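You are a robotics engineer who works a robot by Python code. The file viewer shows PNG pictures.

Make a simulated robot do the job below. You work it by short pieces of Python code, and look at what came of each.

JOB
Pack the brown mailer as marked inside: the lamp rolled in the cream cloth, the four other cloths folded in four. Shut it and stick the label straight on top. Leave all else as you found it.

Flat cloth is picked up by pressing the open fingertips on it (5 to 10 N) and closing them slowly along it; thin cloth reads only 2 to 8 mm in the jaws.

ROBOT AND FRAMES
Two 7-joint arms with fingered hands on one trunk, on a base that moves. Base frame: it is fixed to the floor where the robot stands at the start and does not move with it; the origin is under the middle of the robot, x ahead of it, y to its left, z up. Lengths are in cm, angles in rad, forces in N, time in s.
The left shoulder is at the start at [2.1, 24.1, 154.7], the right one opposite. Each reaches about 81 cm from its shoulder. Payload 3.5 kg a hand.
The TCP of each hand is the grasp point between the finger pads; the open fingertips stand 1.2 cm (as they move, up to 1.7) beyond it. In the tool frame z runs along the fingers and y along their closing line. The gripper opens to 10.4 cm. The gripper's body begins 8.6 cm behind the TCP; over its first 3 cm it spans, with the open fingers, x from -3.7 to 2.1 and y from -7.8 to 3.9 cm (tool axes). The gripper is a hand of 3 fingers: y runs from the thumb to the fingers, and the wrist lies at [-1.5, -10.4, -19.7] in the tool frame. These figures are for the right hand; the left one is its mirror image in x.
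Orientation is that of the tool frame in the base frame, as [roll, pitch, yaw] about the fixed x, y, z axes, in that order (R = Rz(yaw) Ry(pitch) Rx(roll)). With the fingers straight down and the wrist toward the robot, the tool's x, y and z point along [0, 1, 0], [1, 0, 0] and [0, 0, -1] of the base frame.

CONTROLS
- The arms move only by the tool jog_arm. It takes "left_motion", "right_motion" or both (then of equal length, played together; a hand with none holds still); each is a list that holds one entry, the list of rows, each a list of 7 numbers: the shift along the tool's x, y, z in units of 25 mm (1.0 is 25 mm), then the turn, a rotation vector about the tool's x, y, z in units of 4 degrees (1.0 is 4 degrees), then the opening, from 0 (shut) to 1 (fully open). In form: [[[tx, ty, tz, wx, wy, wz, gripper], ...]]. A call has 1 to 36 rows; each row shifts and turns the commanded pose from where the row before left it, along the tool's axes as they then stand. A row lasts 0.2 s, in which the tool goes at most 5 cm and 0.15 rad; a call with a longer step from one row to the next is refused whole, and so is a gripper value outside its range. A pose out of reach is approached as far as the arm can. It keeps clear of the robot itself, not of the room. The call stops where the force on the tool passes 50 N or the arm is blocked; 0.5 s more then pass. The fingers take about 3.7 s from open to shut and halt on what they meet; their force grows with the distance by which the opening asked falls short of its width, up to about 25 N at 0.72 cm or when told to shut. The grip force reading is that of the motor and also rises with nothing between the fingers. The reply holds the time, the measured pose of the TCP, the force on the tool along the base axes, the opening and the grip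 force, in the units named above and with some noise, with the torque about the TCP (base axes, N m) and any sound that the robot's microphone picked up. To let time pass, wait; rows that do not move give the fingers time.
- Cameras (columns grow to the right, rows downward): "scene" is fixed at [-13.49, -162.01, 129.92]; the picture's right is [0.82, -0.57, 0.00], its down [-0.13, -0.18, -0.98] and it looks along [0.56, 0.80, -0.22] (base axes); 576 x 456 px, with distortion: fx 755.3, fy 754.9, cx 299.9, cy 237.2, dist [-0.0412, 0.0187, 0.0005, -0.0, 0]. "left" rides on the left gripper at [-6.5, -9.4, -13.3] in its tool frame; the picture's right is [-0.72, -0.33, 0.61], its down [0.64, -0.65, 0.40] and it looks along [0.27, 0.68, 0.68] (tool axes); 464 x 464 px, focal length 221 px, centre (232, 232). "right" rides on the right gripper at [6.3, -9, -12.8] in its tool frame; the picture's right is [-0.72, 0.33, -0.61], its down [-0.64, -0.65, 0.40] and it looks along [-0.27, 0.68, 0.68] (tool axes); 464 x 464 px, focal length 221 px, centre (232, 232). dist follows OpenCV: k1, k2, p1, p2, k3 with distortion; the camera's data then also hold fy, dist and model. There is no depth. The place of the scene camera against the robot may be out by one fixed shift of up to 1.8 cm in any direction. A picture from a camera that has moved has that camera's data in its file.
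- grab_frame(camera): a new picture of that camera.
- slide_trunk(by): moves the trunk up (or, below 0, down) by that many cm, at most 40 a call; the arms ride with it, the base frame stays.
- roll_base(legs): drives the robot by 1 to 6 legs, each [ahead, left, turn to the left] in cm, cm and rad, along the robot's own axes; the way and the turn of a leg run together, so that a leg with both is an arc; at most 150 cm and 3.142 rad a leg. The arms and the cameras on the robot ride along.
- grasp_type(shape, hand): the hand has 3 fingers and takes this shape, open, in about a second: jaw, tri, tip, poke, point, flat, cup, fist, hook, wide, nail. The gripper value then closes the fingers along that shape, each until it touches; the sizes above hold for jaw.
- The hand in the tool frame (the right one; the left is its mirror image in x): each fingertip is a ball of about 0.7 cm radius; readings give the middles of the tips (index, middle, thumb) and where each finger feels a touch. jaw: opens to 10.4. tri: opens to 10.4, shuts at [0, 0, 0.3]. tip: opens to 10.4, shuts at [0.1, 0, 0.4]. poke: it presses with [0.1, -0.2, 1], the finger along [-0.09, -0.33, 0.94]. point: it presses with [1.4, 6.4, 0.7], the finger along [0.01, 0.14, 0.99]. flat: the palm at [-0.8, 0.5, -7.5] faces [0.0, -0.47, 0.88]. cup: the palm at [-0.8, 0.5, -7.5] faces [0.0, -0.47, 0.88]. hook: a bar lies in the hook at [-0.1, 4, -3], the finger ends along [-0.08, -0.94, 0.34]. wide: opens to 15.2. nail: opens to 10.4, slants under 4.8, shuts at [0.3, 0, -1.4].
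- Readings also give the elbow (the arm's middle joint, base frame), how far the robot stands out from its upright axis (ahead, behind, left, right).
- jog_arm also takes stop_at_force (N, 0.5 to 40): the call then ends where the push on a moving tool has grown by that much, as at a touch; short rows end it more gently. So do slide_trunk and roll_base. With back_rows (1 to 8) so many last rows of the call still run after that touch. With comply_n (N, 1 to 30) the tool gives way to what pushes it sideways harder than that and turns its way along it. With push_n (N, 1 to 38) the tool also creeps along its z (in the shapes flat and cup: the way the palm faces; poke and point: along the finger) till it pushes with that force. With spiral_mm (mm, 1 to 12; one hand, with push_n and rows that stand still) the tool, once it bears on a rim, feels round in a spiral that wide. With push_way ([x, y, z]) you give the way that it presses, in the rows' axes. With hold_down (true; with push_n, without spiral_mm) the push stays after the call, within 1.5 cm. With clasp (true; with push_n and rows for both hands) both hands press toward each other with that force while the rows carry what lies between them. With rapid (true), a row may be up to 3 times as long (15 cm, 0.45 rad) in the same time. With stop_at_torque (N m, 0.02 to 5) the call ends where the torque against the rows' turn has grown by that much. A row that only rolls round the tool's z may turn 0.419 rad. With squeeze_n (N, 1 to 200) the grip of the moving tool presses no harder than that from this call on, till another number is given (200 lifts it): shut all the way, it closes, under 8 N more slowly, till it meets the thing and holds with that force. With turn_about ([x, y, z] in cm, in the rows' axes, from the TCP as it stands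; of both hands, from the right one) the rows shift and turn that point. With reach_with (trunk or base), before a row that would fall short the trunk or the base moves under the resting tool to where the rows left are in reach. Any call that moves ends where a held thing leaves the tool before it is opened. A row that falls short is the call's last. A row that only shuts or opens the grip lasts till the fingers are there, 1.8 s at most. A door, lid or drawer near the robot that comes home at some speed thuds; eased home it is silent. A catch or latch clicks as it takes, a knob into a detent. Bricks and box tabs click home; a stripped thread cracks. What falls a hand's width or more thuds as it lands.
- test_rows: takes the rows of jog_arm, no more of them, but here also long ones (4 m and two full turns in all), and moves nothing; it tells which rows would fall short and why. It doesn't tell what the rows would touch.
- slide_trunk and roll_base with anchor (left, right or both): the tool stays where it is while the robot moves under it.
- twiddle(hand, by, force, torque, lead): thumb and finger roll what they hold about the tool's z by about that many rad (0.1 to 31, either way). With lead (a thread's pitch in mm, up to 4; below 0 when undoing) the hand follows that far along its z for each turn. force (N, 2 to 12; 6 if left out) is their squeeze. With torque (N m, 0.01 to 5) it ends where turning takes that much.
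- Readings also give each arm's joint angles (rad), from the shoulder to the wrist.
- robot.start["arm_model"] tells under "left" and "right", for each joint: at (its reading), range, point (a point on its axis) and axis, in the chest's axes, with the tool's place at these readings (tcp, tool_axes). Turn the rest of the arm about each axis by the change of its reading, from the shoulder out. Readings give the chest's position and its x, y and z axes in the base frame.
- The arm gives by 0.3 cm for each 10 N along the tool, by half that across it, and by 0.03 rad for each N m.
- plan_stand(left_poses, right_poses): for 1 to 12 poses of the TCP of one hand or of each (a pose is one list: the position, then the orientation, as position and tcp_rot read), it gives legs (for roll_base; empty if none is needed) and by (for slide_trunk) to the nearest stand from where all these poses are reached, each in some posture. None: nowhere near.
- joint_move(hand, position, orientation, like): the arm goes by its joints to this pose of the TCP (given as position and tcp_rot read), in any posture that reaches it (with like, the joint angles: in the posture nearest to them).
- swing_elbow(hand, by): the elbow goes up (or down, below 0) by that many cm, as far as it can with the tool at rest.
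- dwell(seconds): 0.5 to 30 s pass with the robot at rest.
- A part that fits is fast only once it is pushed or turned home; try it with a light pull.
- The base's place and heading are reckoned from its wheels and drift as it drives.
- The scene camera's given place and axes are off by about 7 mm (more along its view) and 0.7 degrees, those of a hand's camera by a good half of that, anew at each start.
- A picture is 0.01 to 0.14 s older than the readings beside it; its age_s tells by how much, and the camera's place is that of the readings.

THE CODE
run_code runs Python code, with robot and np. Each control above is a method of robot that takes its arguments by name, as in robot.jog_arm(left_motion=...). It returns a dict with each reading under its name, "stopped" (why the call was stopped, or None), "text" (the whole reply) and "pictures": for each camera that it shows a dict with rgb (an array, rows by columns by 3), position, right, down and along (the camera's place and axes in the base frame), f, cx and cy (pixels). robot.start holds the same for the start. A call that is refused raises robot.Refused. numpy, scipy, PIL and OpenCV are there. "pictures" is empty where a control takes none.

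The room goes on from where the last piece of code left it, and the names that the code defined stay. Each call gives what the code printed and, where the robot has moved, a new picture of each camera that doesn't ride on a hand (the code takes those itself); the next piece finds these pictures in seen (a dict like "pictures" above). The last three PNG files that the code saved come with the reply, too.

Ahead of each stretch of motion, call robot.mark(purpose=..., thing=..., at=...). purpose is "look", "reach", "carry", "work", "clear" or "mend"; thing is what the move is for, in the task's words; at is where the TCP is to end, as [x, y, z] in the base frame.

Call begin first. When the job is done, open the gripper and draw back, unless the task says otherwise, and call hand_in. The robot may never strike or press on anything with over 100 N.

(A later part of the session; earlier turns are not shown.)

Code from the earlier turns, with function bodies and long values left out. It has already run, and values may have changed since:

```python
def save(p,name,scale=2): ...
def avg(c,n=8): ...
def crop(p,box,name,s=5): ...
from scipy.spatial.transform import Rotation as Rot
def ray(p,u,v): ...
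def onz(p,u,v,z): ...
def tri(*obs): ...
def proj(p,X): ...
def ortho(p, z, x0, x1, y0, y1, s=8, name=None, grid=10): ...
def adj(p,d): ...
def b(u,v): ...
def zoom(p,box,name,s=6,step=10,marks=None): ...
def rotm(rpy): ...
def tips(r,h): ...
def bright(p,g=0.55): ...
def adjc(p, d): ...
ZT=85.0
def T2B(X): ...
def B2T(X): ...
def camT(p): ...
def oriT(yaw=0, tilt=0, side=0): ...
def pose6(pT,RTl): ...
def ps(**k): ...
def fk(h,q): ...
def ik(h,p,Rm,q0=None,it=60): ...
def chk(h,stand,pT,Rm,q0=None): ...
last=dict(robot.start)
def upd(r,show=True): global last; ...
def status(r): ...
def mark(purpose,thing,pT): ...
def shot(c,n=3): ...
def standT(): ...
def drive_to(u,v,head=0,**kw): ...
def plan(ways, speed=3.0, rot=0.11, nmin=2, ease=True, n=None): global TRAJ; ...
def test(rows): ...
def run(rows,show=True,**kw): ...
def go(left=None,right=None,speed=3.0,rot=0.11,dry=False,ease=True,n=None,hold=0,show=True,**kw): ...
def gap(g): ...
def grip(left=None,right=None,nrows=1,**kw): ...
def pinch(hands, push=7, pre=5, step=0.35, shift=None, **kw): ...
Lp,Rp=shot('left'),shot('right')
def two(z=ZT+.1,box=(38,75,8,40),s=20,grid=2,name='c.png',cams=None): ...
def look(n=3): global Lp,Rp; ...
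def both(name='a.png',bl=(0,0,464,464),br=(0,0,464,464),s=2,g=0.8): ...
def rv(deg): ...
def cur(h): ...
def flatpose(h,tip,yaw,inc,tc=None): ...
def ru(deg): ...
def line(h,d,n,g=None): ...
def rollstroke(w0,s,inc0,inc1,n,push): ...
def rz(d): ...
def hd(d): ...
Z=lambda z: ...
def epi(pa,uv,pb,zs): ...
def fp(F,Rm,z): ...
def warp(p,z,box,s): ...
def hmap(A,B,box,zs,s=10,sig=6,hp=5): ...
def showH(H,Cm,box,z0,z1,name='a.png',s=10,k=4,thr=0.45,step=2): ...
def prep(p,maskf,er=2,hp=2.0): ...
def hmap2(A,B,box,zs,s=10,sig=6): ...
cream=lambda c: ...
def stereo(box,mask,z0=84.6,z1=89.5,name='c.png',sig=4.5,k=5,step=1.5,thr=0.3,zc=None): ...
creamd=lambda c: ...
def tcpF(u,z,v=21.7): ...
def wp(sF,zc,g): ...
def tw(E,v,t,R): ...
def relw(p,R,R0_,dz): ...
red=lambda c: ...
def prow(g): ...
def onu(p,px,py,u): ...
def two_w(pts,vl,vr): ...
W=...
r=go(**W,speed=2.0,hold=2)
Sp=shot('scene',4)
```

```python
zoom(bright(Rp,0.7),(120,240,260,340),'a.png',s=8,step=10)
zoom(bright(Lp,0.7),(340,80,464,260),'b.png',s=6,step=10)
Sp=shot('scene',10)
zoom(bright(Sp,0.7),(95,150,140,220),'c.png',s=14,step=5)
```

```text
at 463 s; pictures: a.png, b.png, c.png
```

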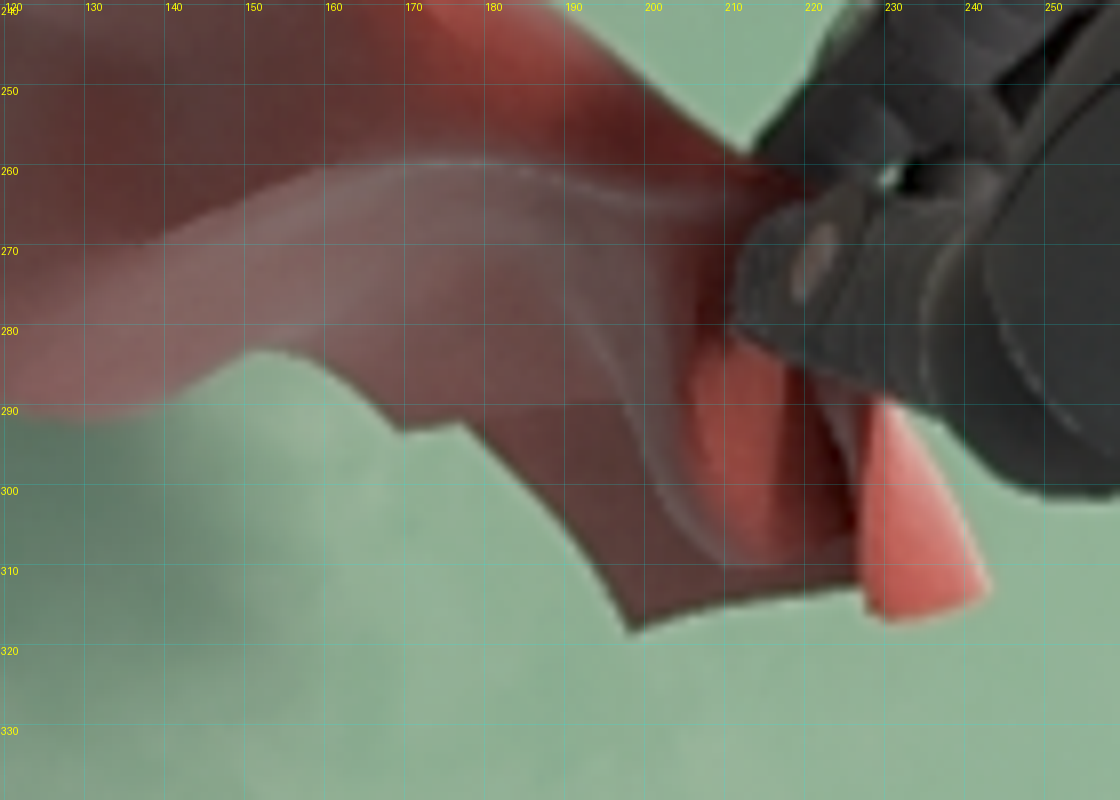

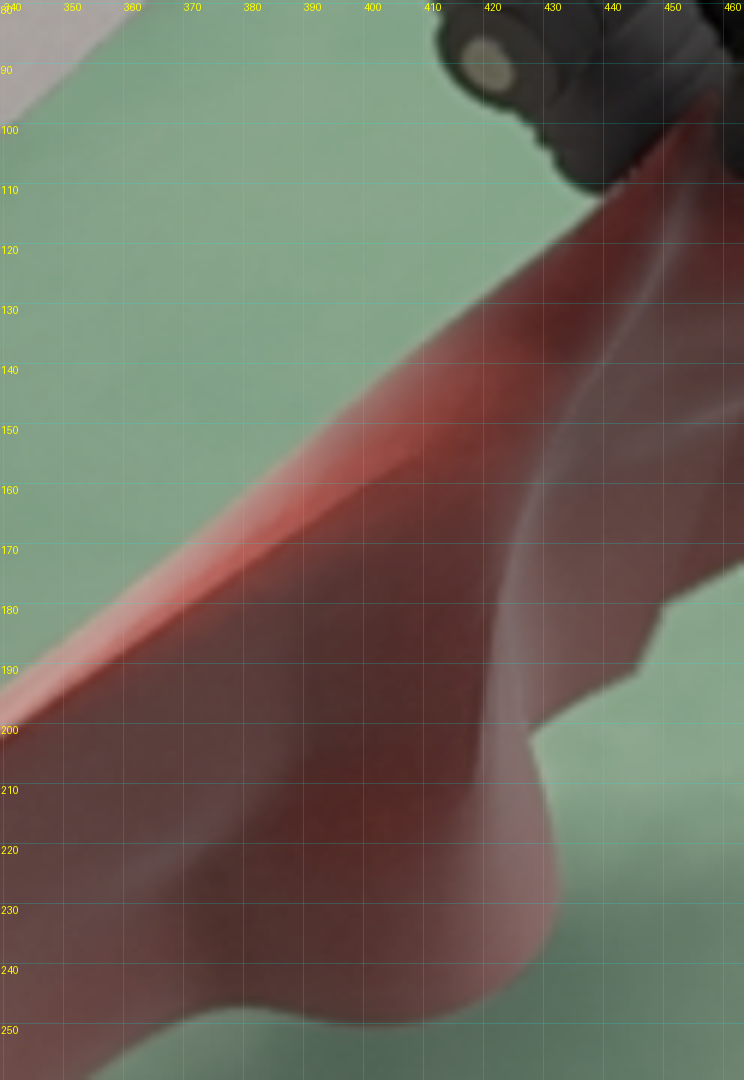

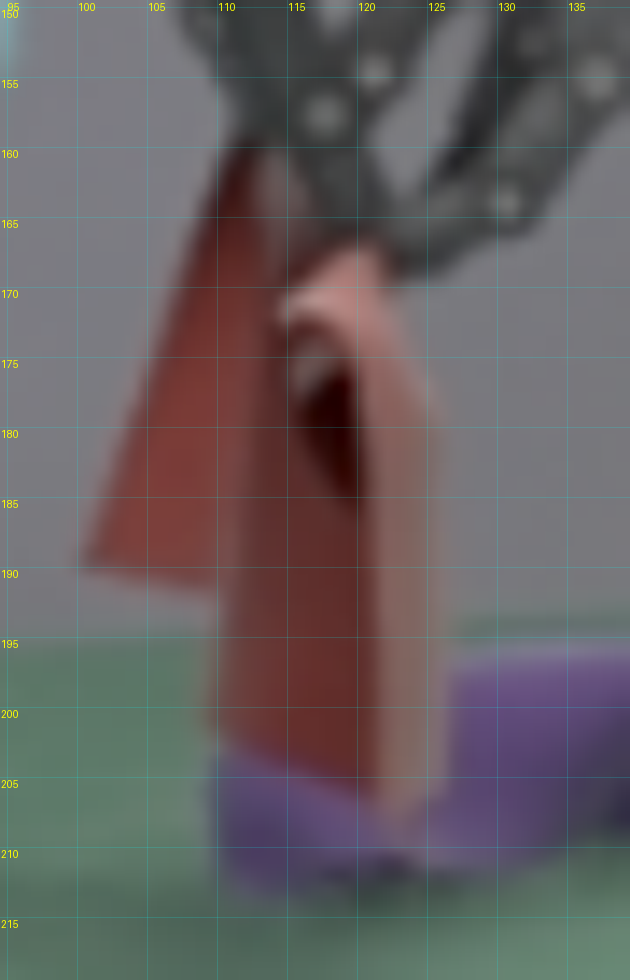

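```python
print('near right',tri((Rp,169.5,293.3),(Lp,445.5,191.5)))
for s_ in [(121.3,207),(123,210),(109.3,201.5)]: print('far right',s_,tri((Rp,198,318.5),(Sp,*s_)))
print('near left',tri((Lp,289,339.5),(Sp,100.2,189.8)))
print(proj(Sp,np.array([[53,40.2,103.5],[53,58.8,103.5],[53,58.8,90],[53,58.8,88],[53,50,90]])))
print(proj(Sp,np.array([tri((Rp,169.5,293.3),(Lp,445.5,191.5))[0]])))
```

```text
near right (array([53.24, 39.93, 91.26]), [0.09, 0.09])
far right (121.3, 207) (array([52.02, 35.87, 93.26]), [0.15, 0.15])
far right (123, 210) (array([52.32, 35.53, 92.49]), [0.09, 0.09])
far right (109.3, 201.5) (array([50.25, 36.82, 95.05]), [1.32, 1.32])
near left (array([49.01, 60.86, 94.1 ]), [0.11, 0.11])
[[122.054 165.287]
 [114.081 157.51 ]
 [116.094 204.209]
 [116.393 211.026]
 [119.736 209.491]]
[[124.989 211.343]]
at 463 s; pictures: none, as the robot has not moved
```

```python
mark('work','red cloth',[71.5,40.3,87.2])
pts=[(52.5,100.2,-6),(58,96.8,-10),(65.5,92,-16),(71.5,87.3,-22)]
wl,wr=two_w(pts,58.75,40.3)
r=go(left=wl,right=wr,speed=1.8,dry=True);print(r['text'][:60])
if 'every row' in r['text']:
    r=go(left=wl,right=wr,speed=1.8)
    look(4)
    both('a.png',s=2)
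    two(z=ZT+.3,box=(50,78,30,68),s=18,grid=2,name='b.png')
```

```text
TEST 17 rows: every row is in reach
left fingertips at the last pose, as now bent (base frame): [[85.2, 36.4, 86.6], [84.9, 38.5, 87.3], [84.3, 37.1, 87.3]]
right fingertips at the last pose, as now bent (base frame): [[80.4, 20.2, 86.6], [79.8, 18.8, 86.9], [79.3, 19.9, 87.3]]
every row is in reach
left fingertips at the last pose, as n
t 467.4 stopped: None
  left [71.49 58.67 87.33] z [-0.37 -0.   -0.93] y [ 0.93 -0.   -0.37] F [ 0.4 -0.6 -0.5] gap 0.21 gf 25.0 elb [ 45.  73. 114.]
  right [71.5  40.38 87.33] z [-0.37  0.   -0.93] y [ 0.93  0.01 -0.37] F [ 0.9 -0.2  0.6] gap 0.23 gf 25.2 elb [ 45.  26. 115.]
  > left joints allow a turn about the tool's z of: [0.698, -0.524]
  > right joints allow a turn about the tool's z of: [0.524, -0.698]
at 467 s; pictures: scene, a.png, b.png
```

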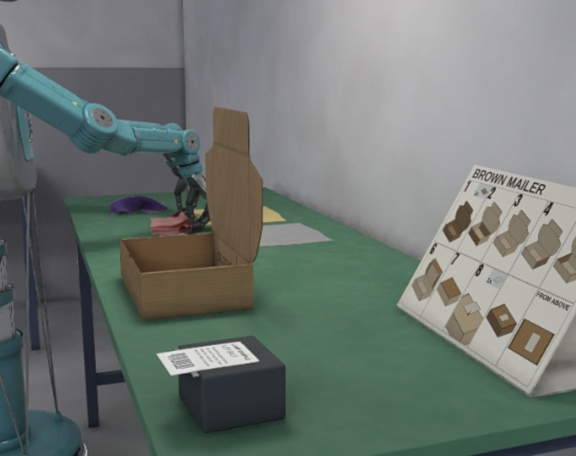

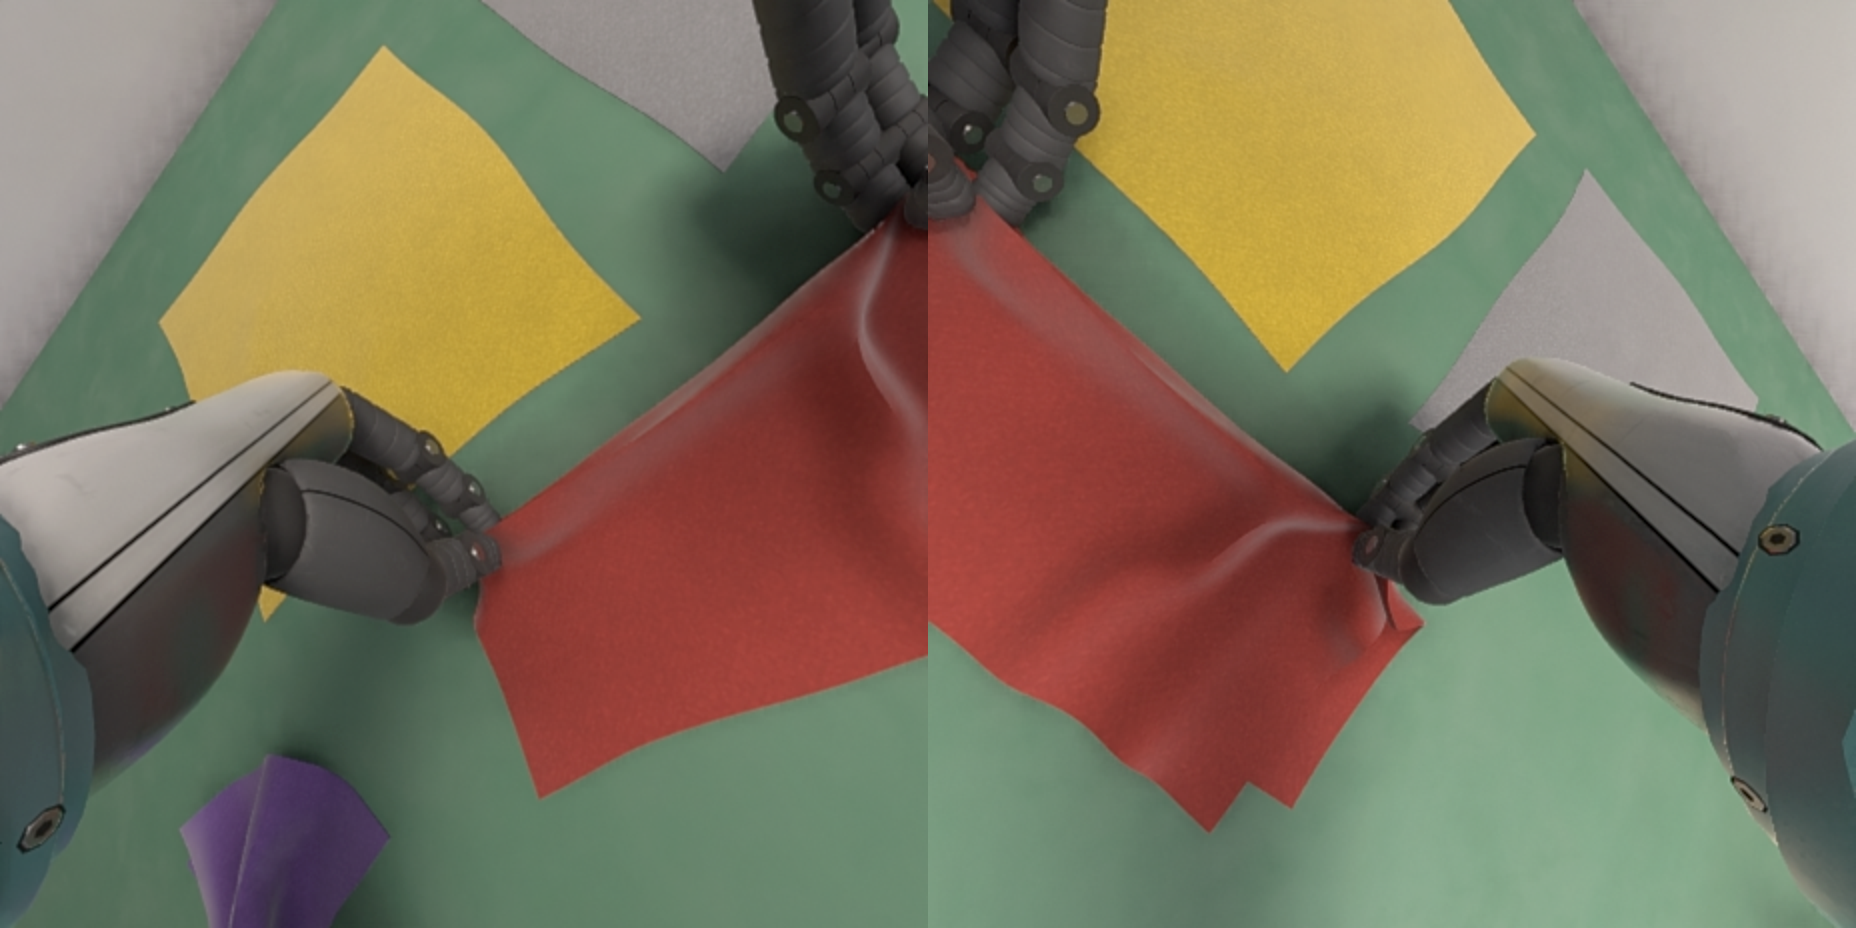

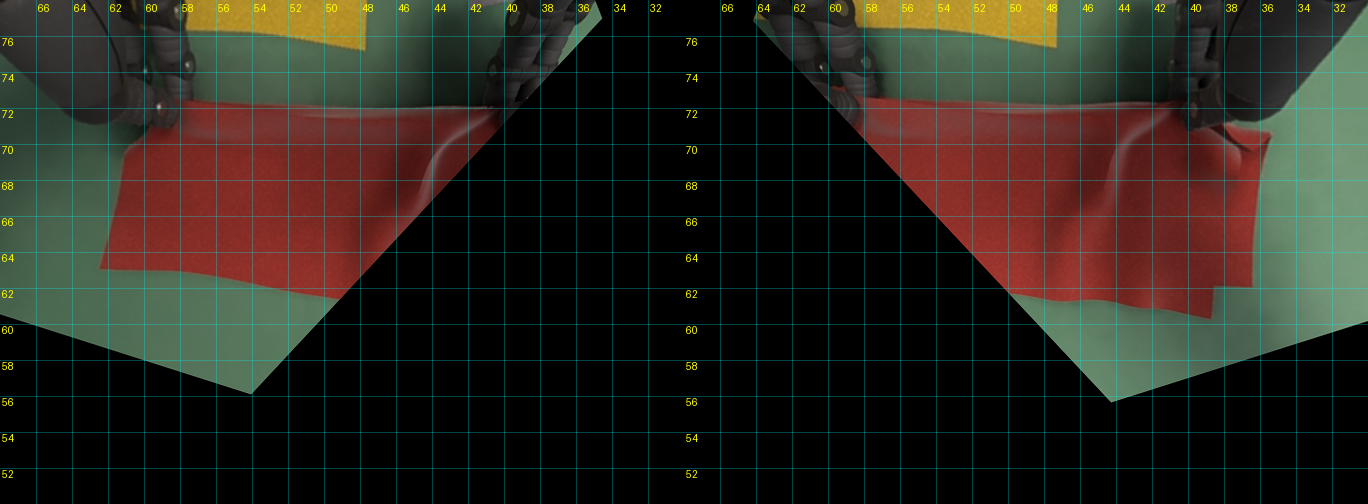

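```python
mark('clear','red cloth',[69,40,96])
g=gap(2.6)
r=go(left=[([72.2,58.7,87.8],oriT(0,-22),g)],right=[([72.2,40.4,87.8],oriT(0,-22),g)],n=6,ease=False,hold=1,show=False)
r=go(left=[([72.6,58.7,91],oriT(0,-20),g),([67,58,96],oriT(-12,-12),g)],right=[([72.6,40.4,91],oriT(0,-20),g),([67,41,96],oriT(12,-12),g)],speed=2.2)
look(4)
both('a.png',s=2)
two(z=ZT+.3,box=(54,80,30,68),s=18,grid=2,name='b.png')
```

```text
t 470.8 stopped: None
  left [66.98 58.02 96.02] z [-0.2   0.05 -0.98] y [ 0.96 -0.2  -0.21] F [ 0.5  0.1 -0.9] gap 2.41 gf 0.1 elb [ 42.  80. 112.]
  right [66.99 40.93 95.99] z [-0.2  -0.04 -0.98] y [ 0.96  0.21 -0.2 ] F [ 1.5 -0.1  0. ] gap 2.63 gf 0.0 elb [ 42.  18. 113.]
  > left joints allow a turn about the tool's z of: [1.571, -1.745]
  > right joints allow a turn about the tool's z of: [1.571, -1.571]
at 471 s; pictures: scene, a.png, b.png
```

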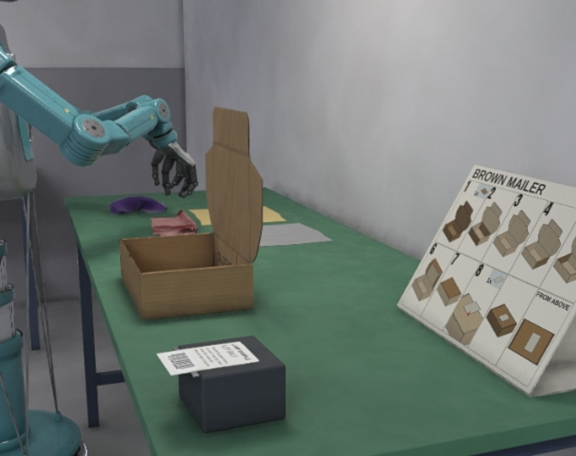

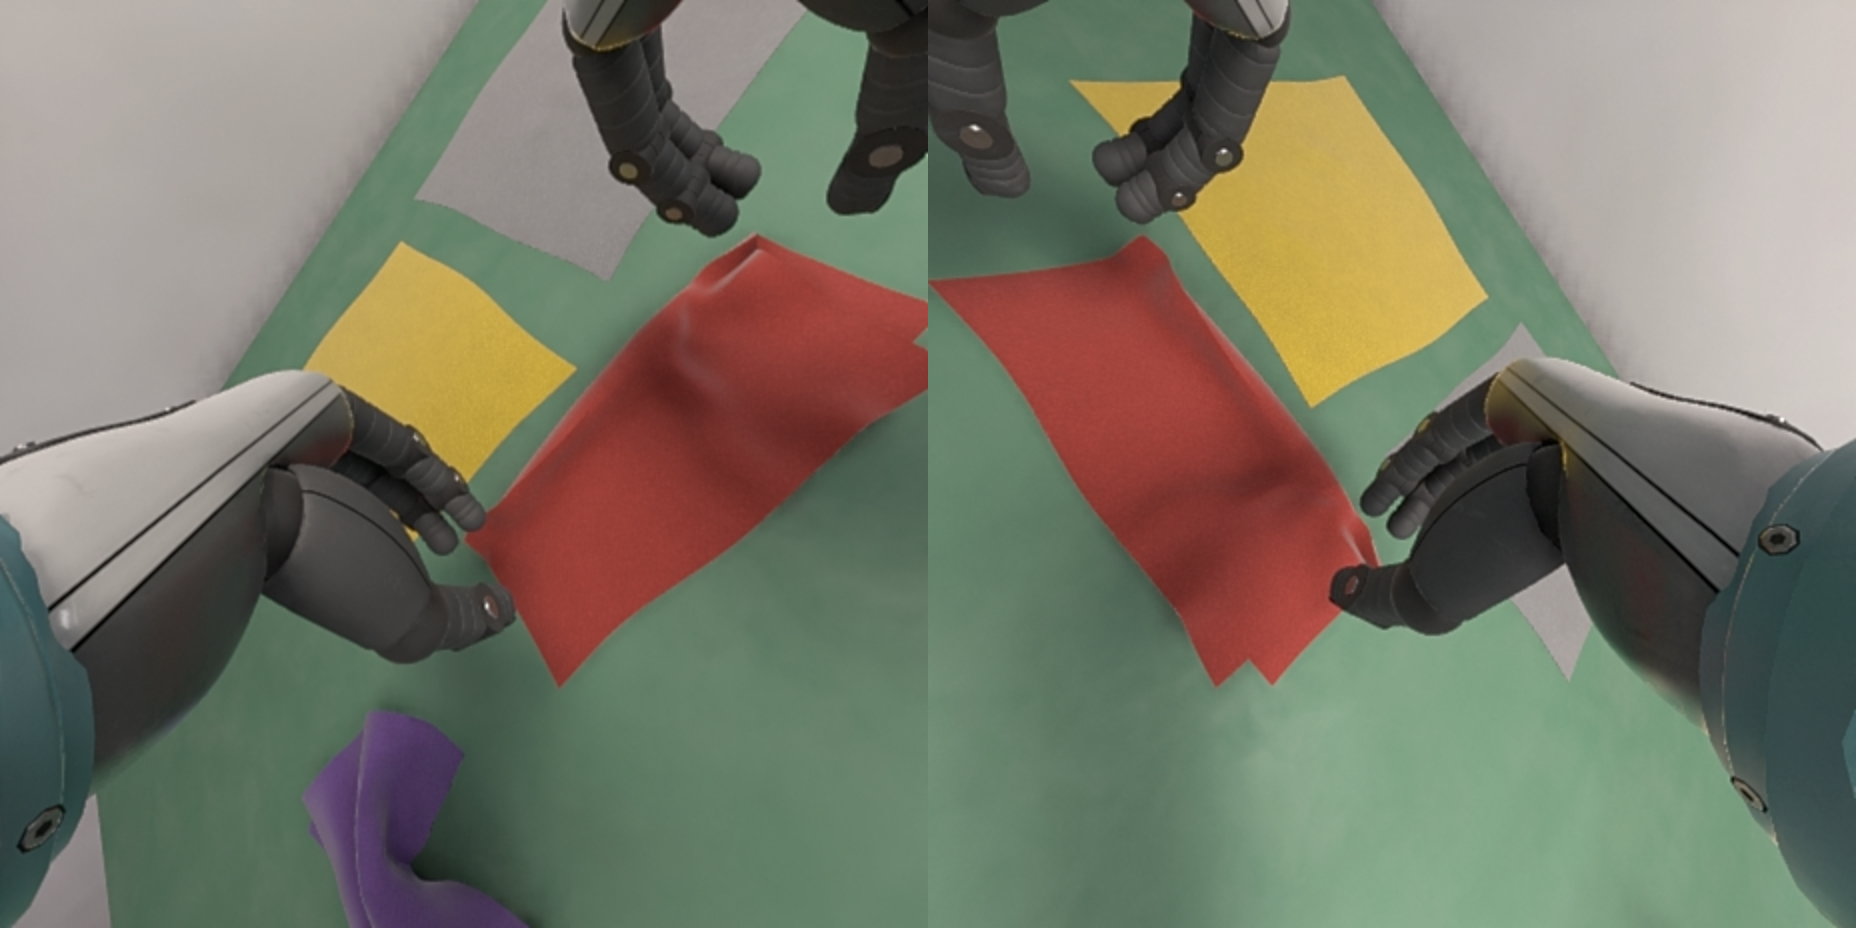

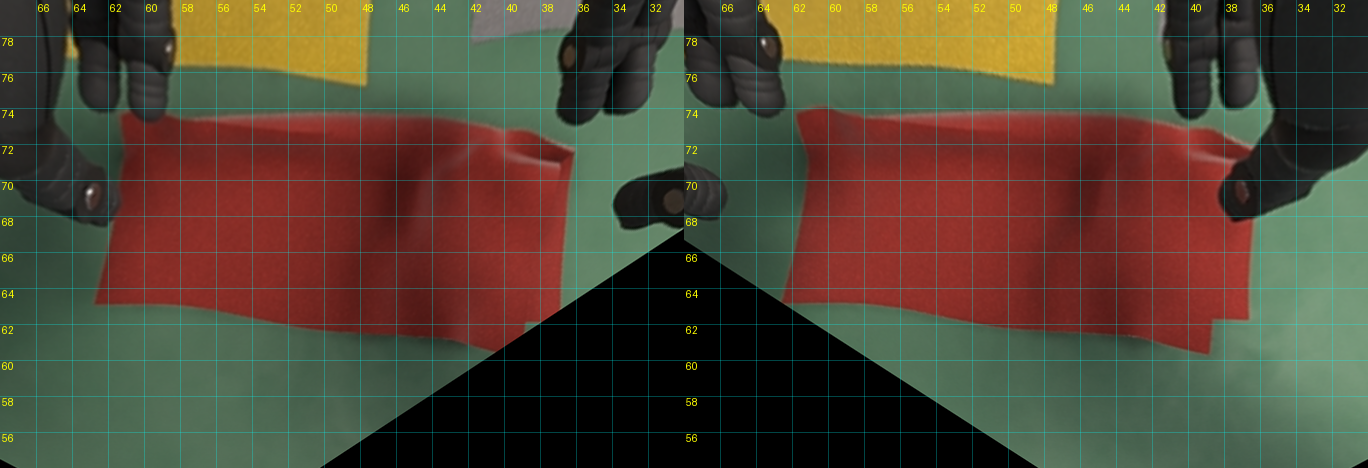

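```python
H,Cm=stereo((58,77,34,66),red,z0=84.6,z1=88.5,name='c.png',k=5,step=1.5)
print(last['chest position'],B2T(last['chest position']))
print(last['left_joint angles'],last['right_joint angles'])
for h in ('left','right'): print([np.round(j['range'],2).tolist() for j in robot.start['arm_model'][h]['joints']] if 'joints' in robot.start['arm_model'][h] else robot.start['arm_model'][h])
```

```text
du -0.12 0.35
[30.5, 42.11, 132.29] [ 18.233  48.694 132.29 ]
[0.81, 0.318, -0.871, 1.567, 0.508, -1.487, 0.625] [0.845, 0.295, -0.929, 1.538, 0.525, -1.464, 0.658]
{'at': [0.09233, 0.0576, -1.13673, 1.74899, -0.48101, -1.45752, 1.13464], 'range': [[-1.15192, 2.96706], [-0.40143, 2.56563], [-2.56563, 2.56563], [0.03491, 2.51327], [-2.86234, 2.86234], [-2.00713, 2.00713], [-3.00197, 3.00197]], 'point': [[2.0, 17.35, 0.0], [2.0, 24.05, 0.0], [2.83, 24.57, -8.99], [5.99, 23.19, -30.02], [10.04, 14.86, -31.38], [17.62, -2.21, -28.29], [20.95, -2.21, -32.67]], 'axis': [[0.0, -1.0, 0.0], [0.9957, 0.0, 0.0922], [-0.0921, -0.0576, 0.9941], [-0.9011, -0.4199, -0.1078], [-0.4006, 0.9016, -0.1632], [-0.7222, -0.4203, -0.5493], [-0.6055, 0.0003, 0.7958]], 'slides': [False, False, False, False, False, False, False], 'tcp': [28.16, -3.72, -47.97], 'tool_axes': [[0.002, 1.0, 0.0011], [1.0, -0.002, 0.0046], [0.0046, 0.0011, -1.0]]}
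{'at': [-0.57945, 0.56531, 0.03526, 1.85197, 0.38048, -0.60982, 0.21014], 'range': [[-1.15192, 2.96706], [-0.40143, 2.56563], [-2.56563, 2.56563], [0.03491, 2.51327], [-2.86234, 2.86234], [-2.00713, 2.00713], [-3.00197, 3.00197]], 'point': [[2.0, -17.35, 0.0], [2.0, -24.05, 0.0], [-2.18, -28.9, -6.39], [-9.51, -40.29, -22.84], [-1.73, -40.73, -28.01], [16.1, -38.45, -33.97], [19.43, -38.45, -38.35]], 'axis': [[0.0, -1.0, 0.0], [-0.8368, 0.0, 0.5476], [-0.4624, -0.5357, -0.7066], [0.2636, -0.8439, 0.4673], [0.9416, 0.12, -0.3145], [0.167, -0.9777, 0.1269], [0.6046, -0.0001, -0.7965]], 'slides': [False, False, False, False, False, False, False], 'tcp': [26.61, -36.95, -53.66], 'tool_axes': [[-0.0009, 1.0, -0.0009], [1.0, 0.0009, 0.0035], [0.0035, -0.0009, -1.0]]}
at 471 s; pictures: c.png
```

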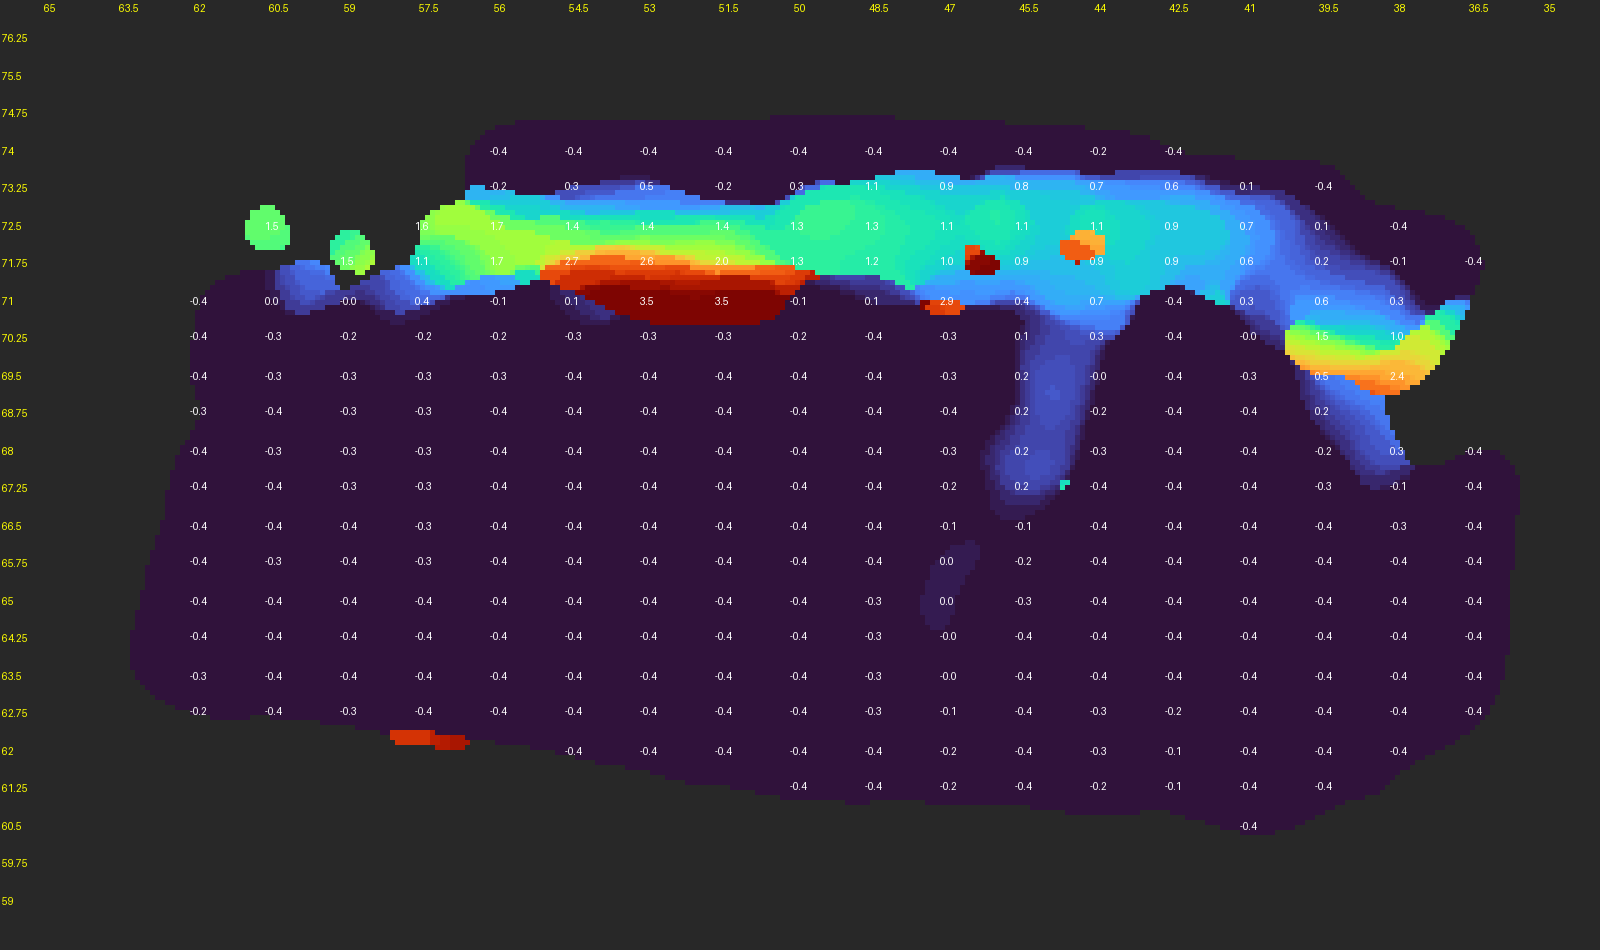

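```python
def oriL(yaw,lean=0,tilt=0): return Rot.from_euler('y',-lean,degrees=True).as_matrix()@oriT(yaw,tilt)
g=gap(2.7)
for far in ('left','right'):
  for lf,ln in ((0,12),(5,16),(8,20)):
    uL,uR=(70.6,63.8) if far=='left' else (63.8,70.6)
    lL,lR=(lf,ln) if far=='left' else (ln,lf)
    WL=[([uL,56.5,94.5],oriL(-65,lL),g),([uL,49.5,90],oriL(-90,lL),g),([uL,49.5,86.4],oriL(-90,lL),g)]
    WR=[([uR,42.5,94.5],oriL(65,lR),g),([uR,49.5,90],oriL(90,lR),g),([uR,49.5,86.4],oriL(90,lR),g)]
    r=go(left=WL,right=WR,dry=True);print(far,lf,ln,r['text'].split('left fingertips')[0][:600])
```

```text
TEST 17 rows: left hand would fall short: row 16, 17 (row 16: the arm is stretched; short by 1.5 cm and 0.0 rad; the last pose is in reach with the trunk moved by -10.0 cm; with reach_with the robot looks for a place from which the rows are in reach)
left fingertips at the last pose, as now bent (base frame): [[80.0, 27.2, 86.0], [81.7, 26.8, 86.0], [81.8, 31.0, 86.1]]
right fingertips at the last pose, as now bent (base frame): [[74.7, 32.9, 85.9], [76.3, 32.4, 86.2], [74.1, 28.8, 86.1]]
left 0 12 left hand would fall short: row 16, 17 (row 16: the arm is stretched; short by 1.5 cm and 0.0 rad; the last pose is in reach with the trunk moved by -10.0 cm; with reach_with the robot looks for a place from which the rows are in reach)

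TEST 17 rows: every row is in reach
left fingertips at the last pose, as now bent (base frame): [[80.1, 27.2, 85.9], [81.7, 26.7, 86.1], [81.8, 31.0, 86.1]]
right fingertips at the last pose, as now bent (base frame): [[74.7, 32.9, 85.8], [76.3, 32.4, 86.3], [74.1, 28.8, 86.1]]
left 5 16 every row is in reach

TEST 17 rows: every row is in reach
left fingertips at the last pose, as now bent (base frame): [[80.1, 27.2, 85.9], [81.8, 26.7, 86.1], [81.9, 31.0, 86.1]]
right fingertips at the last pose, as now bent (base frame): [[74.7, 32.9, 85.8], [76.3, 32.4, 86.4], [74.2, 28.8, 86.1]]
left 8 20 every row is in reach

TEST 17 rows: right hand would fall short: row 15, 16, 17 (row 15: the arm is stretched; short by 0.4 cm and 0.0 rad; the last pose is in reach with the trunk moved by -15.0 cm; with reach_with the robot looks for a place from which the rows are in reach)
left fingertips at the last pose, as now bent (base frame): [[73.6, 29.0, 85.9], [75.2, 28.5, 86.2], [75.4, 32.8, 86.1]]
right fingertips at the last pose, as now bent (base frame): [[81.1, 31.1, 86.0], [82.8, 30.6, 86.0], [80.6, 27.0, 86.1]]
right 0 12 right hand would fall short: row 15, 16, 17 (row 15: the arm is stretched; short by 0.4 cm and 0.0 rad; the last pose is in reach with the trunk moved by -15.0 cm; with reach_with the robot looks for a place from which the rows are in reach)

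TEST 17 rows: every row is in reach
left fingertips at the last pose, as now bent (base frame): [[73.7, 29.0, 85.8], [75.2, 28.5, 86.3], [75.4, 32.8, 86.1]]
right fingertips at the last pose, as now bent (base frame): [[81.2, 31.1, 85.9], [82.8, 30.6, 86.0], [80.6, 27.0, 86.1]]
right 5 16 every row is in reach

TEST 17 rows: every row is in reach
left fingertips at the last pose, as now bent (base frame): [[73.7, 29.0, 85.8], [75.2, 28.5, 86.4], [75.4, 32.7, 86.2]]
right fingertips at the last pose, as now bent (base frame): [[81.2, 31.1, 85.9], [82.8, 30.6, 86.1], [80.7, 27.0, 86.1]]
right 8 20 every row is in reach
at 471 s; pictures: scene
```

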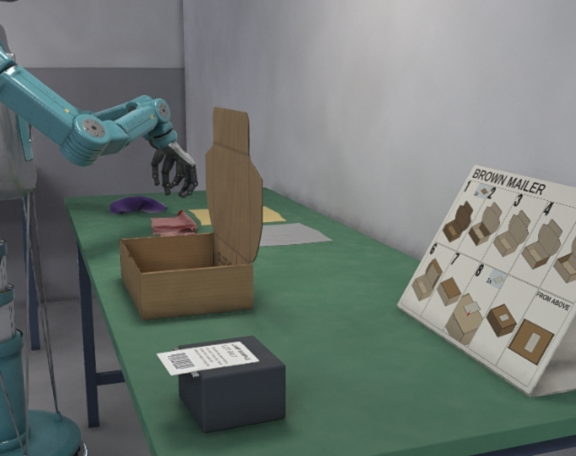

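```python
g=gap(2.7)
uL,uR,lL,lR=70.6,63.9,7,12
WL=[([uL,56.5,94.5],oriL(-65,lL),g),([uL,49.3,90],oriL(-90,lL),g),([uL,49.3,86.5],oriL(-90,lL),g)]
WR=[([uR,42.5,94.5],oriL(65,lR),g),([uR,49.7,90],oriL(90,lR),g),([uR,49.7,86.5],oriL(90,lR),g)]
r=go(left=WL,right=WR,dry=True);print(r['text'][:200])
if 'every row' in r['text']:
    mark('reach','red cloth',[67,49.5,86.5])
    r=go(left=WL,right=WR,speed=2.5)
    look(3);both('a.png',s=2)
    for h in ('left','right'): print(h,[B2T(t).round(2) for t in tips(last,h)])
```

```text
TEST 17 rows: every row is in reach
left fingertips at the last pose, as now bent (base frame): [[80.1, 27.0, 86.0], [81.7, 26.5, 86.2], [81.8, 30.8, 86.2]]
right fingertips at the last pose, as now bent (base frame): [[74.8, 33.0, 86.0], [76.4, 32.6, 86.3], [74.3, 28.9, 86.2]]
every row is in reach
left fingertips at the last pose, as now bent (base frame): [[80.1, 27.0, 86.0], [81.7, 26.5, 86.2], [81.8, 30.8, 86.2]]
right fingertips at the last pose, as now bent (base fram
t 474.7 stopped: None
  left [70.55 49.27 86.45] z [ 0.12  0.   -0.99] y [-0. -1. -0.] F [0.6 0.4 0.4] gap 2.59 gf 0.0 elb [ 45.  70. 115.]
  right [63.85 49.75 86.57] z [ 0.2   0.   -0.98] y [0. 1. 0.] F [0.6 0.1 0. ] gap 2.76 gf 0.1 elb [ 43.  19. 113.]
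  > left joints allow a turn about the tool's z of: [0.0, -1.571]
  > right joints allow a turn about the tool's z of: [1.571, -0.873]
left [array([70.01, 47.2 , 85.97]), array([71.69, 47.16, 86.16]), array([70.68, 51.39, 86.06])]
right [array([63.35, 51.87, 86.15]), array([65.04, 51.79, 86.38]), array([63.92, 47.7 , 86.25])]
at 475 s; pictures: scene, a.png
```

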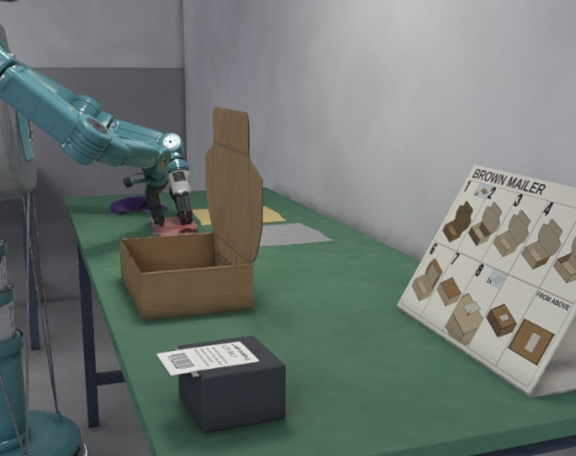

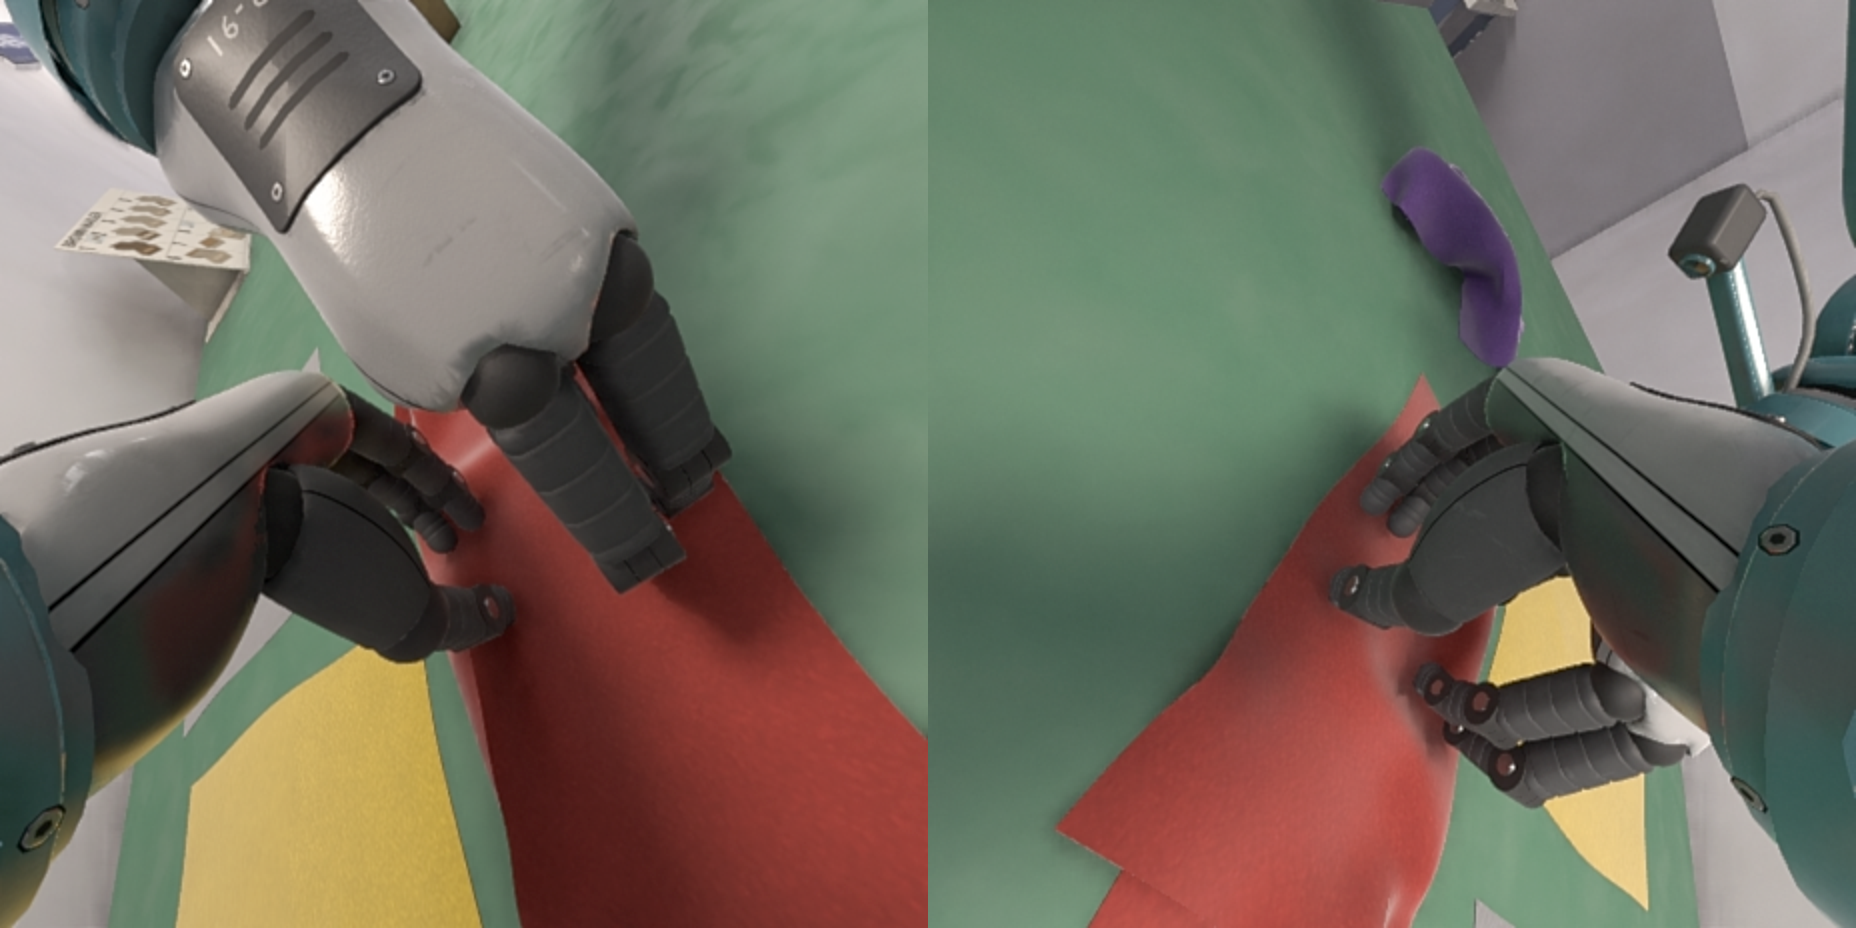

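```python
mark('work','red cloth',[67,49.5,86.2])
rows=[prow(2.7)]*6+[prow(x) for x in (2.3,1.9,1.55,1.2,0.5,0,0)]
r=run({'left':rows,'right':rows},push_n=6)
look(3);both('a.png',s=2)
for h in ('left','right'): print(h,[B2T(t).round(2) for t in tips(last,h)])
```

```text
t 480.1 stopped: stopped in row 13 (right hand): the held thing left the tool; the commanded pose is now the measured one
  left [70.72 49.1  86.14] z [ 0.12 -0.01 -0.99] y [-0.   -1.    0.01] F [0.4 0.2 0. ] gap 0.22 gf 24.8 elb [ 46.  69. 116.]
  right [64.   49.68 85.97] z [ 0.2   0.   -0.98] y [0. 1. 0.] F [ 0.4 -1.1  5.8] gap 0.0 gf 0.1 elb [ 43.  20. 113.]
  > left_mean force: [-0.02, 0.29, 5.4]
  > right_mean force: [0.43, 0.42, 5.51]
  > left joints allow a turn about the tool's z of: [0.0, -1.571]
  > right joints allow a turn about the tool's z of: [1.571, -0.873]
  > stopped in row 13 (right hand): the held thing left the tool; the commanded pose is now the measured one
left [array([69.67, 48.73, 85.79]), array([71.97, 48.5 , 86.08]), array([70.71, 49.32, 86.16])]
right [array([63.34, 49.74, 85.9 ]), array([65.27, 49.98, 86.19]), array([64.05, 50.57, 86.62])]
at 482 s; pictures: scene, a.png
```

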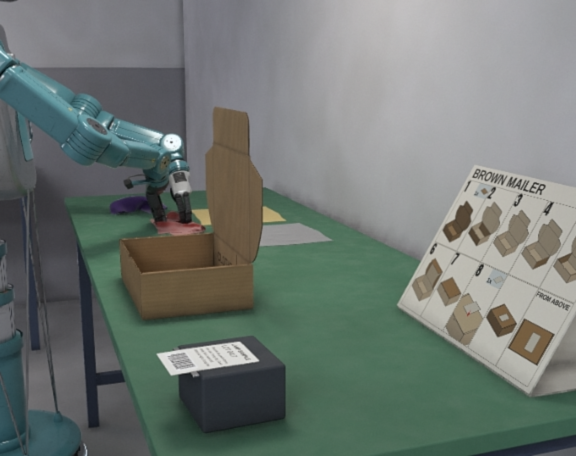

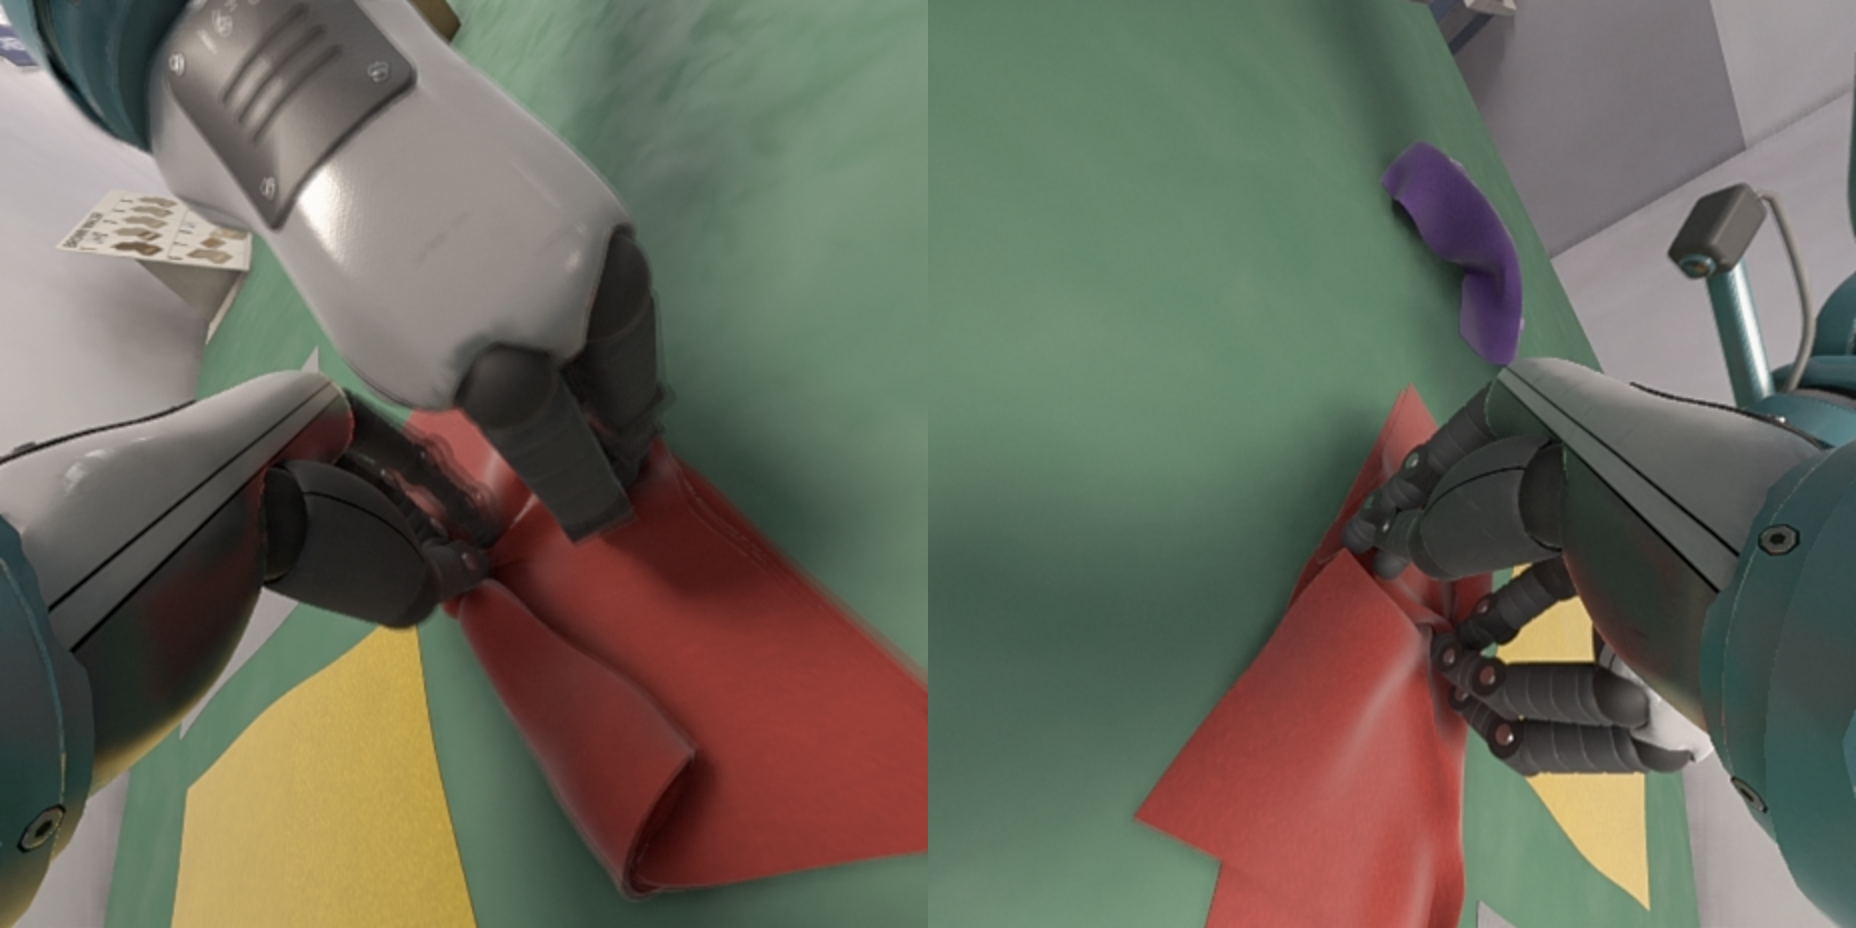

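```python
r=upd(robot.dwell(seconds=0.5))
look(4);both('a.png',(150,170,400,464),(150,170,330,464),s=4,g=0.7)
Sp=shot('scene',8);zoom(bright(Sp,.8),(135,185,225,245),'b.png',s=10,step=0)
for h in ('left','right'): print(h,[B2T(t).round(2) for t in tips(last,h)])
print(r['text'])
```

```text
t 484.3 stopped: None
  left [70.66 49.03 86.08] z [ 0.12 -0.01 -0.99] y [-0.   -1.    0.01] F [-2.8 -0.6  4. ] gap 0.09 gf 25.1 elb [ 46.  69. 116.]
  right [64.07 49.76 86.03] z [ 0.21  0.   -0.98] y [0.01 1.   0.  ] F [2.8 0.8 4.8] gap 0.0 gf 24.9 elb [ 43.  20. 113.]
  > left_mean force: [-2.78, 0.25, 4.2]
  > right_mean force: [3.05, 0.14, 4.98]
left [array([70.26, 48.79, 86.09]), array([71.77, 48.51, 86.07]), array([71.12, 49.23, 86.3 ])]
right [array([63.52, 49.7 , 85.86]), array([65.29, 49.64, 86.04]), array([64.23, 50.47, 86.46])]
t: 484.3
left_position: [81.14, 28.52, 86.28]
left_tcp_rot: [3.135, -0.12, -0.27]
left_force: [-2.8, 0.2, 4.0]
left_mean force: [-2.78, 0.25, 4.2]
left_moment: [-0.05, 0.07, -0.01]
left_finger_gap: 0.09
left_grasp_force: 25.1
left_shape: jaw
left_fingertips: [[-0.42, 0.24, 0.14], [1.07, 0.51, 0.34], [0.46, -0.2, 0.03]]
left_joint angles: [0.991, -0.031, -0.946, 0.508, 1.388, -0.977, -1.445]
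left_elbow: [62.3, 54.8, 115.8]
right_position: [74.98, 30.97, 86.27]
right_tcp_rot: [3.138, 0.208, 2.867]
right_force: [2.9, 0.0, 4.8]
right_mean force: [3.05, 0.14, 4.98]
right_moment: [0.02, 0.03, 0.04]
right_finger_gap: 0.0
right_grasp_force: 24.9
right_shape: jaw
right_fingertips: [[0.63, -0.06, 0.29], [-1.14, -0.11, 0.48], [-0.19, 0.72, -0.15]]
right_joint angles: [0.878, 0.255, -1.255, 1.199, 1.229, -0.791, -0.923]
right_elbow: [46.4, 7.6, 112.6]
trunk travel left (down, up): [-41.7, 33.7]
robot x, y, heading: [28.96, 43.05, -0.279]
stands out: [58.0, 24.0, 30.0, 36.0]
chest position: [30.43, 42.13, 132.29]
chest axes: [[0.9621, -0.2678, -0.0524], [0.2681, 0.9634, 0.0], [0.0505, -0.0141, 0.9986]]
at 489 s; pictures: scene, a.png, b.png
```

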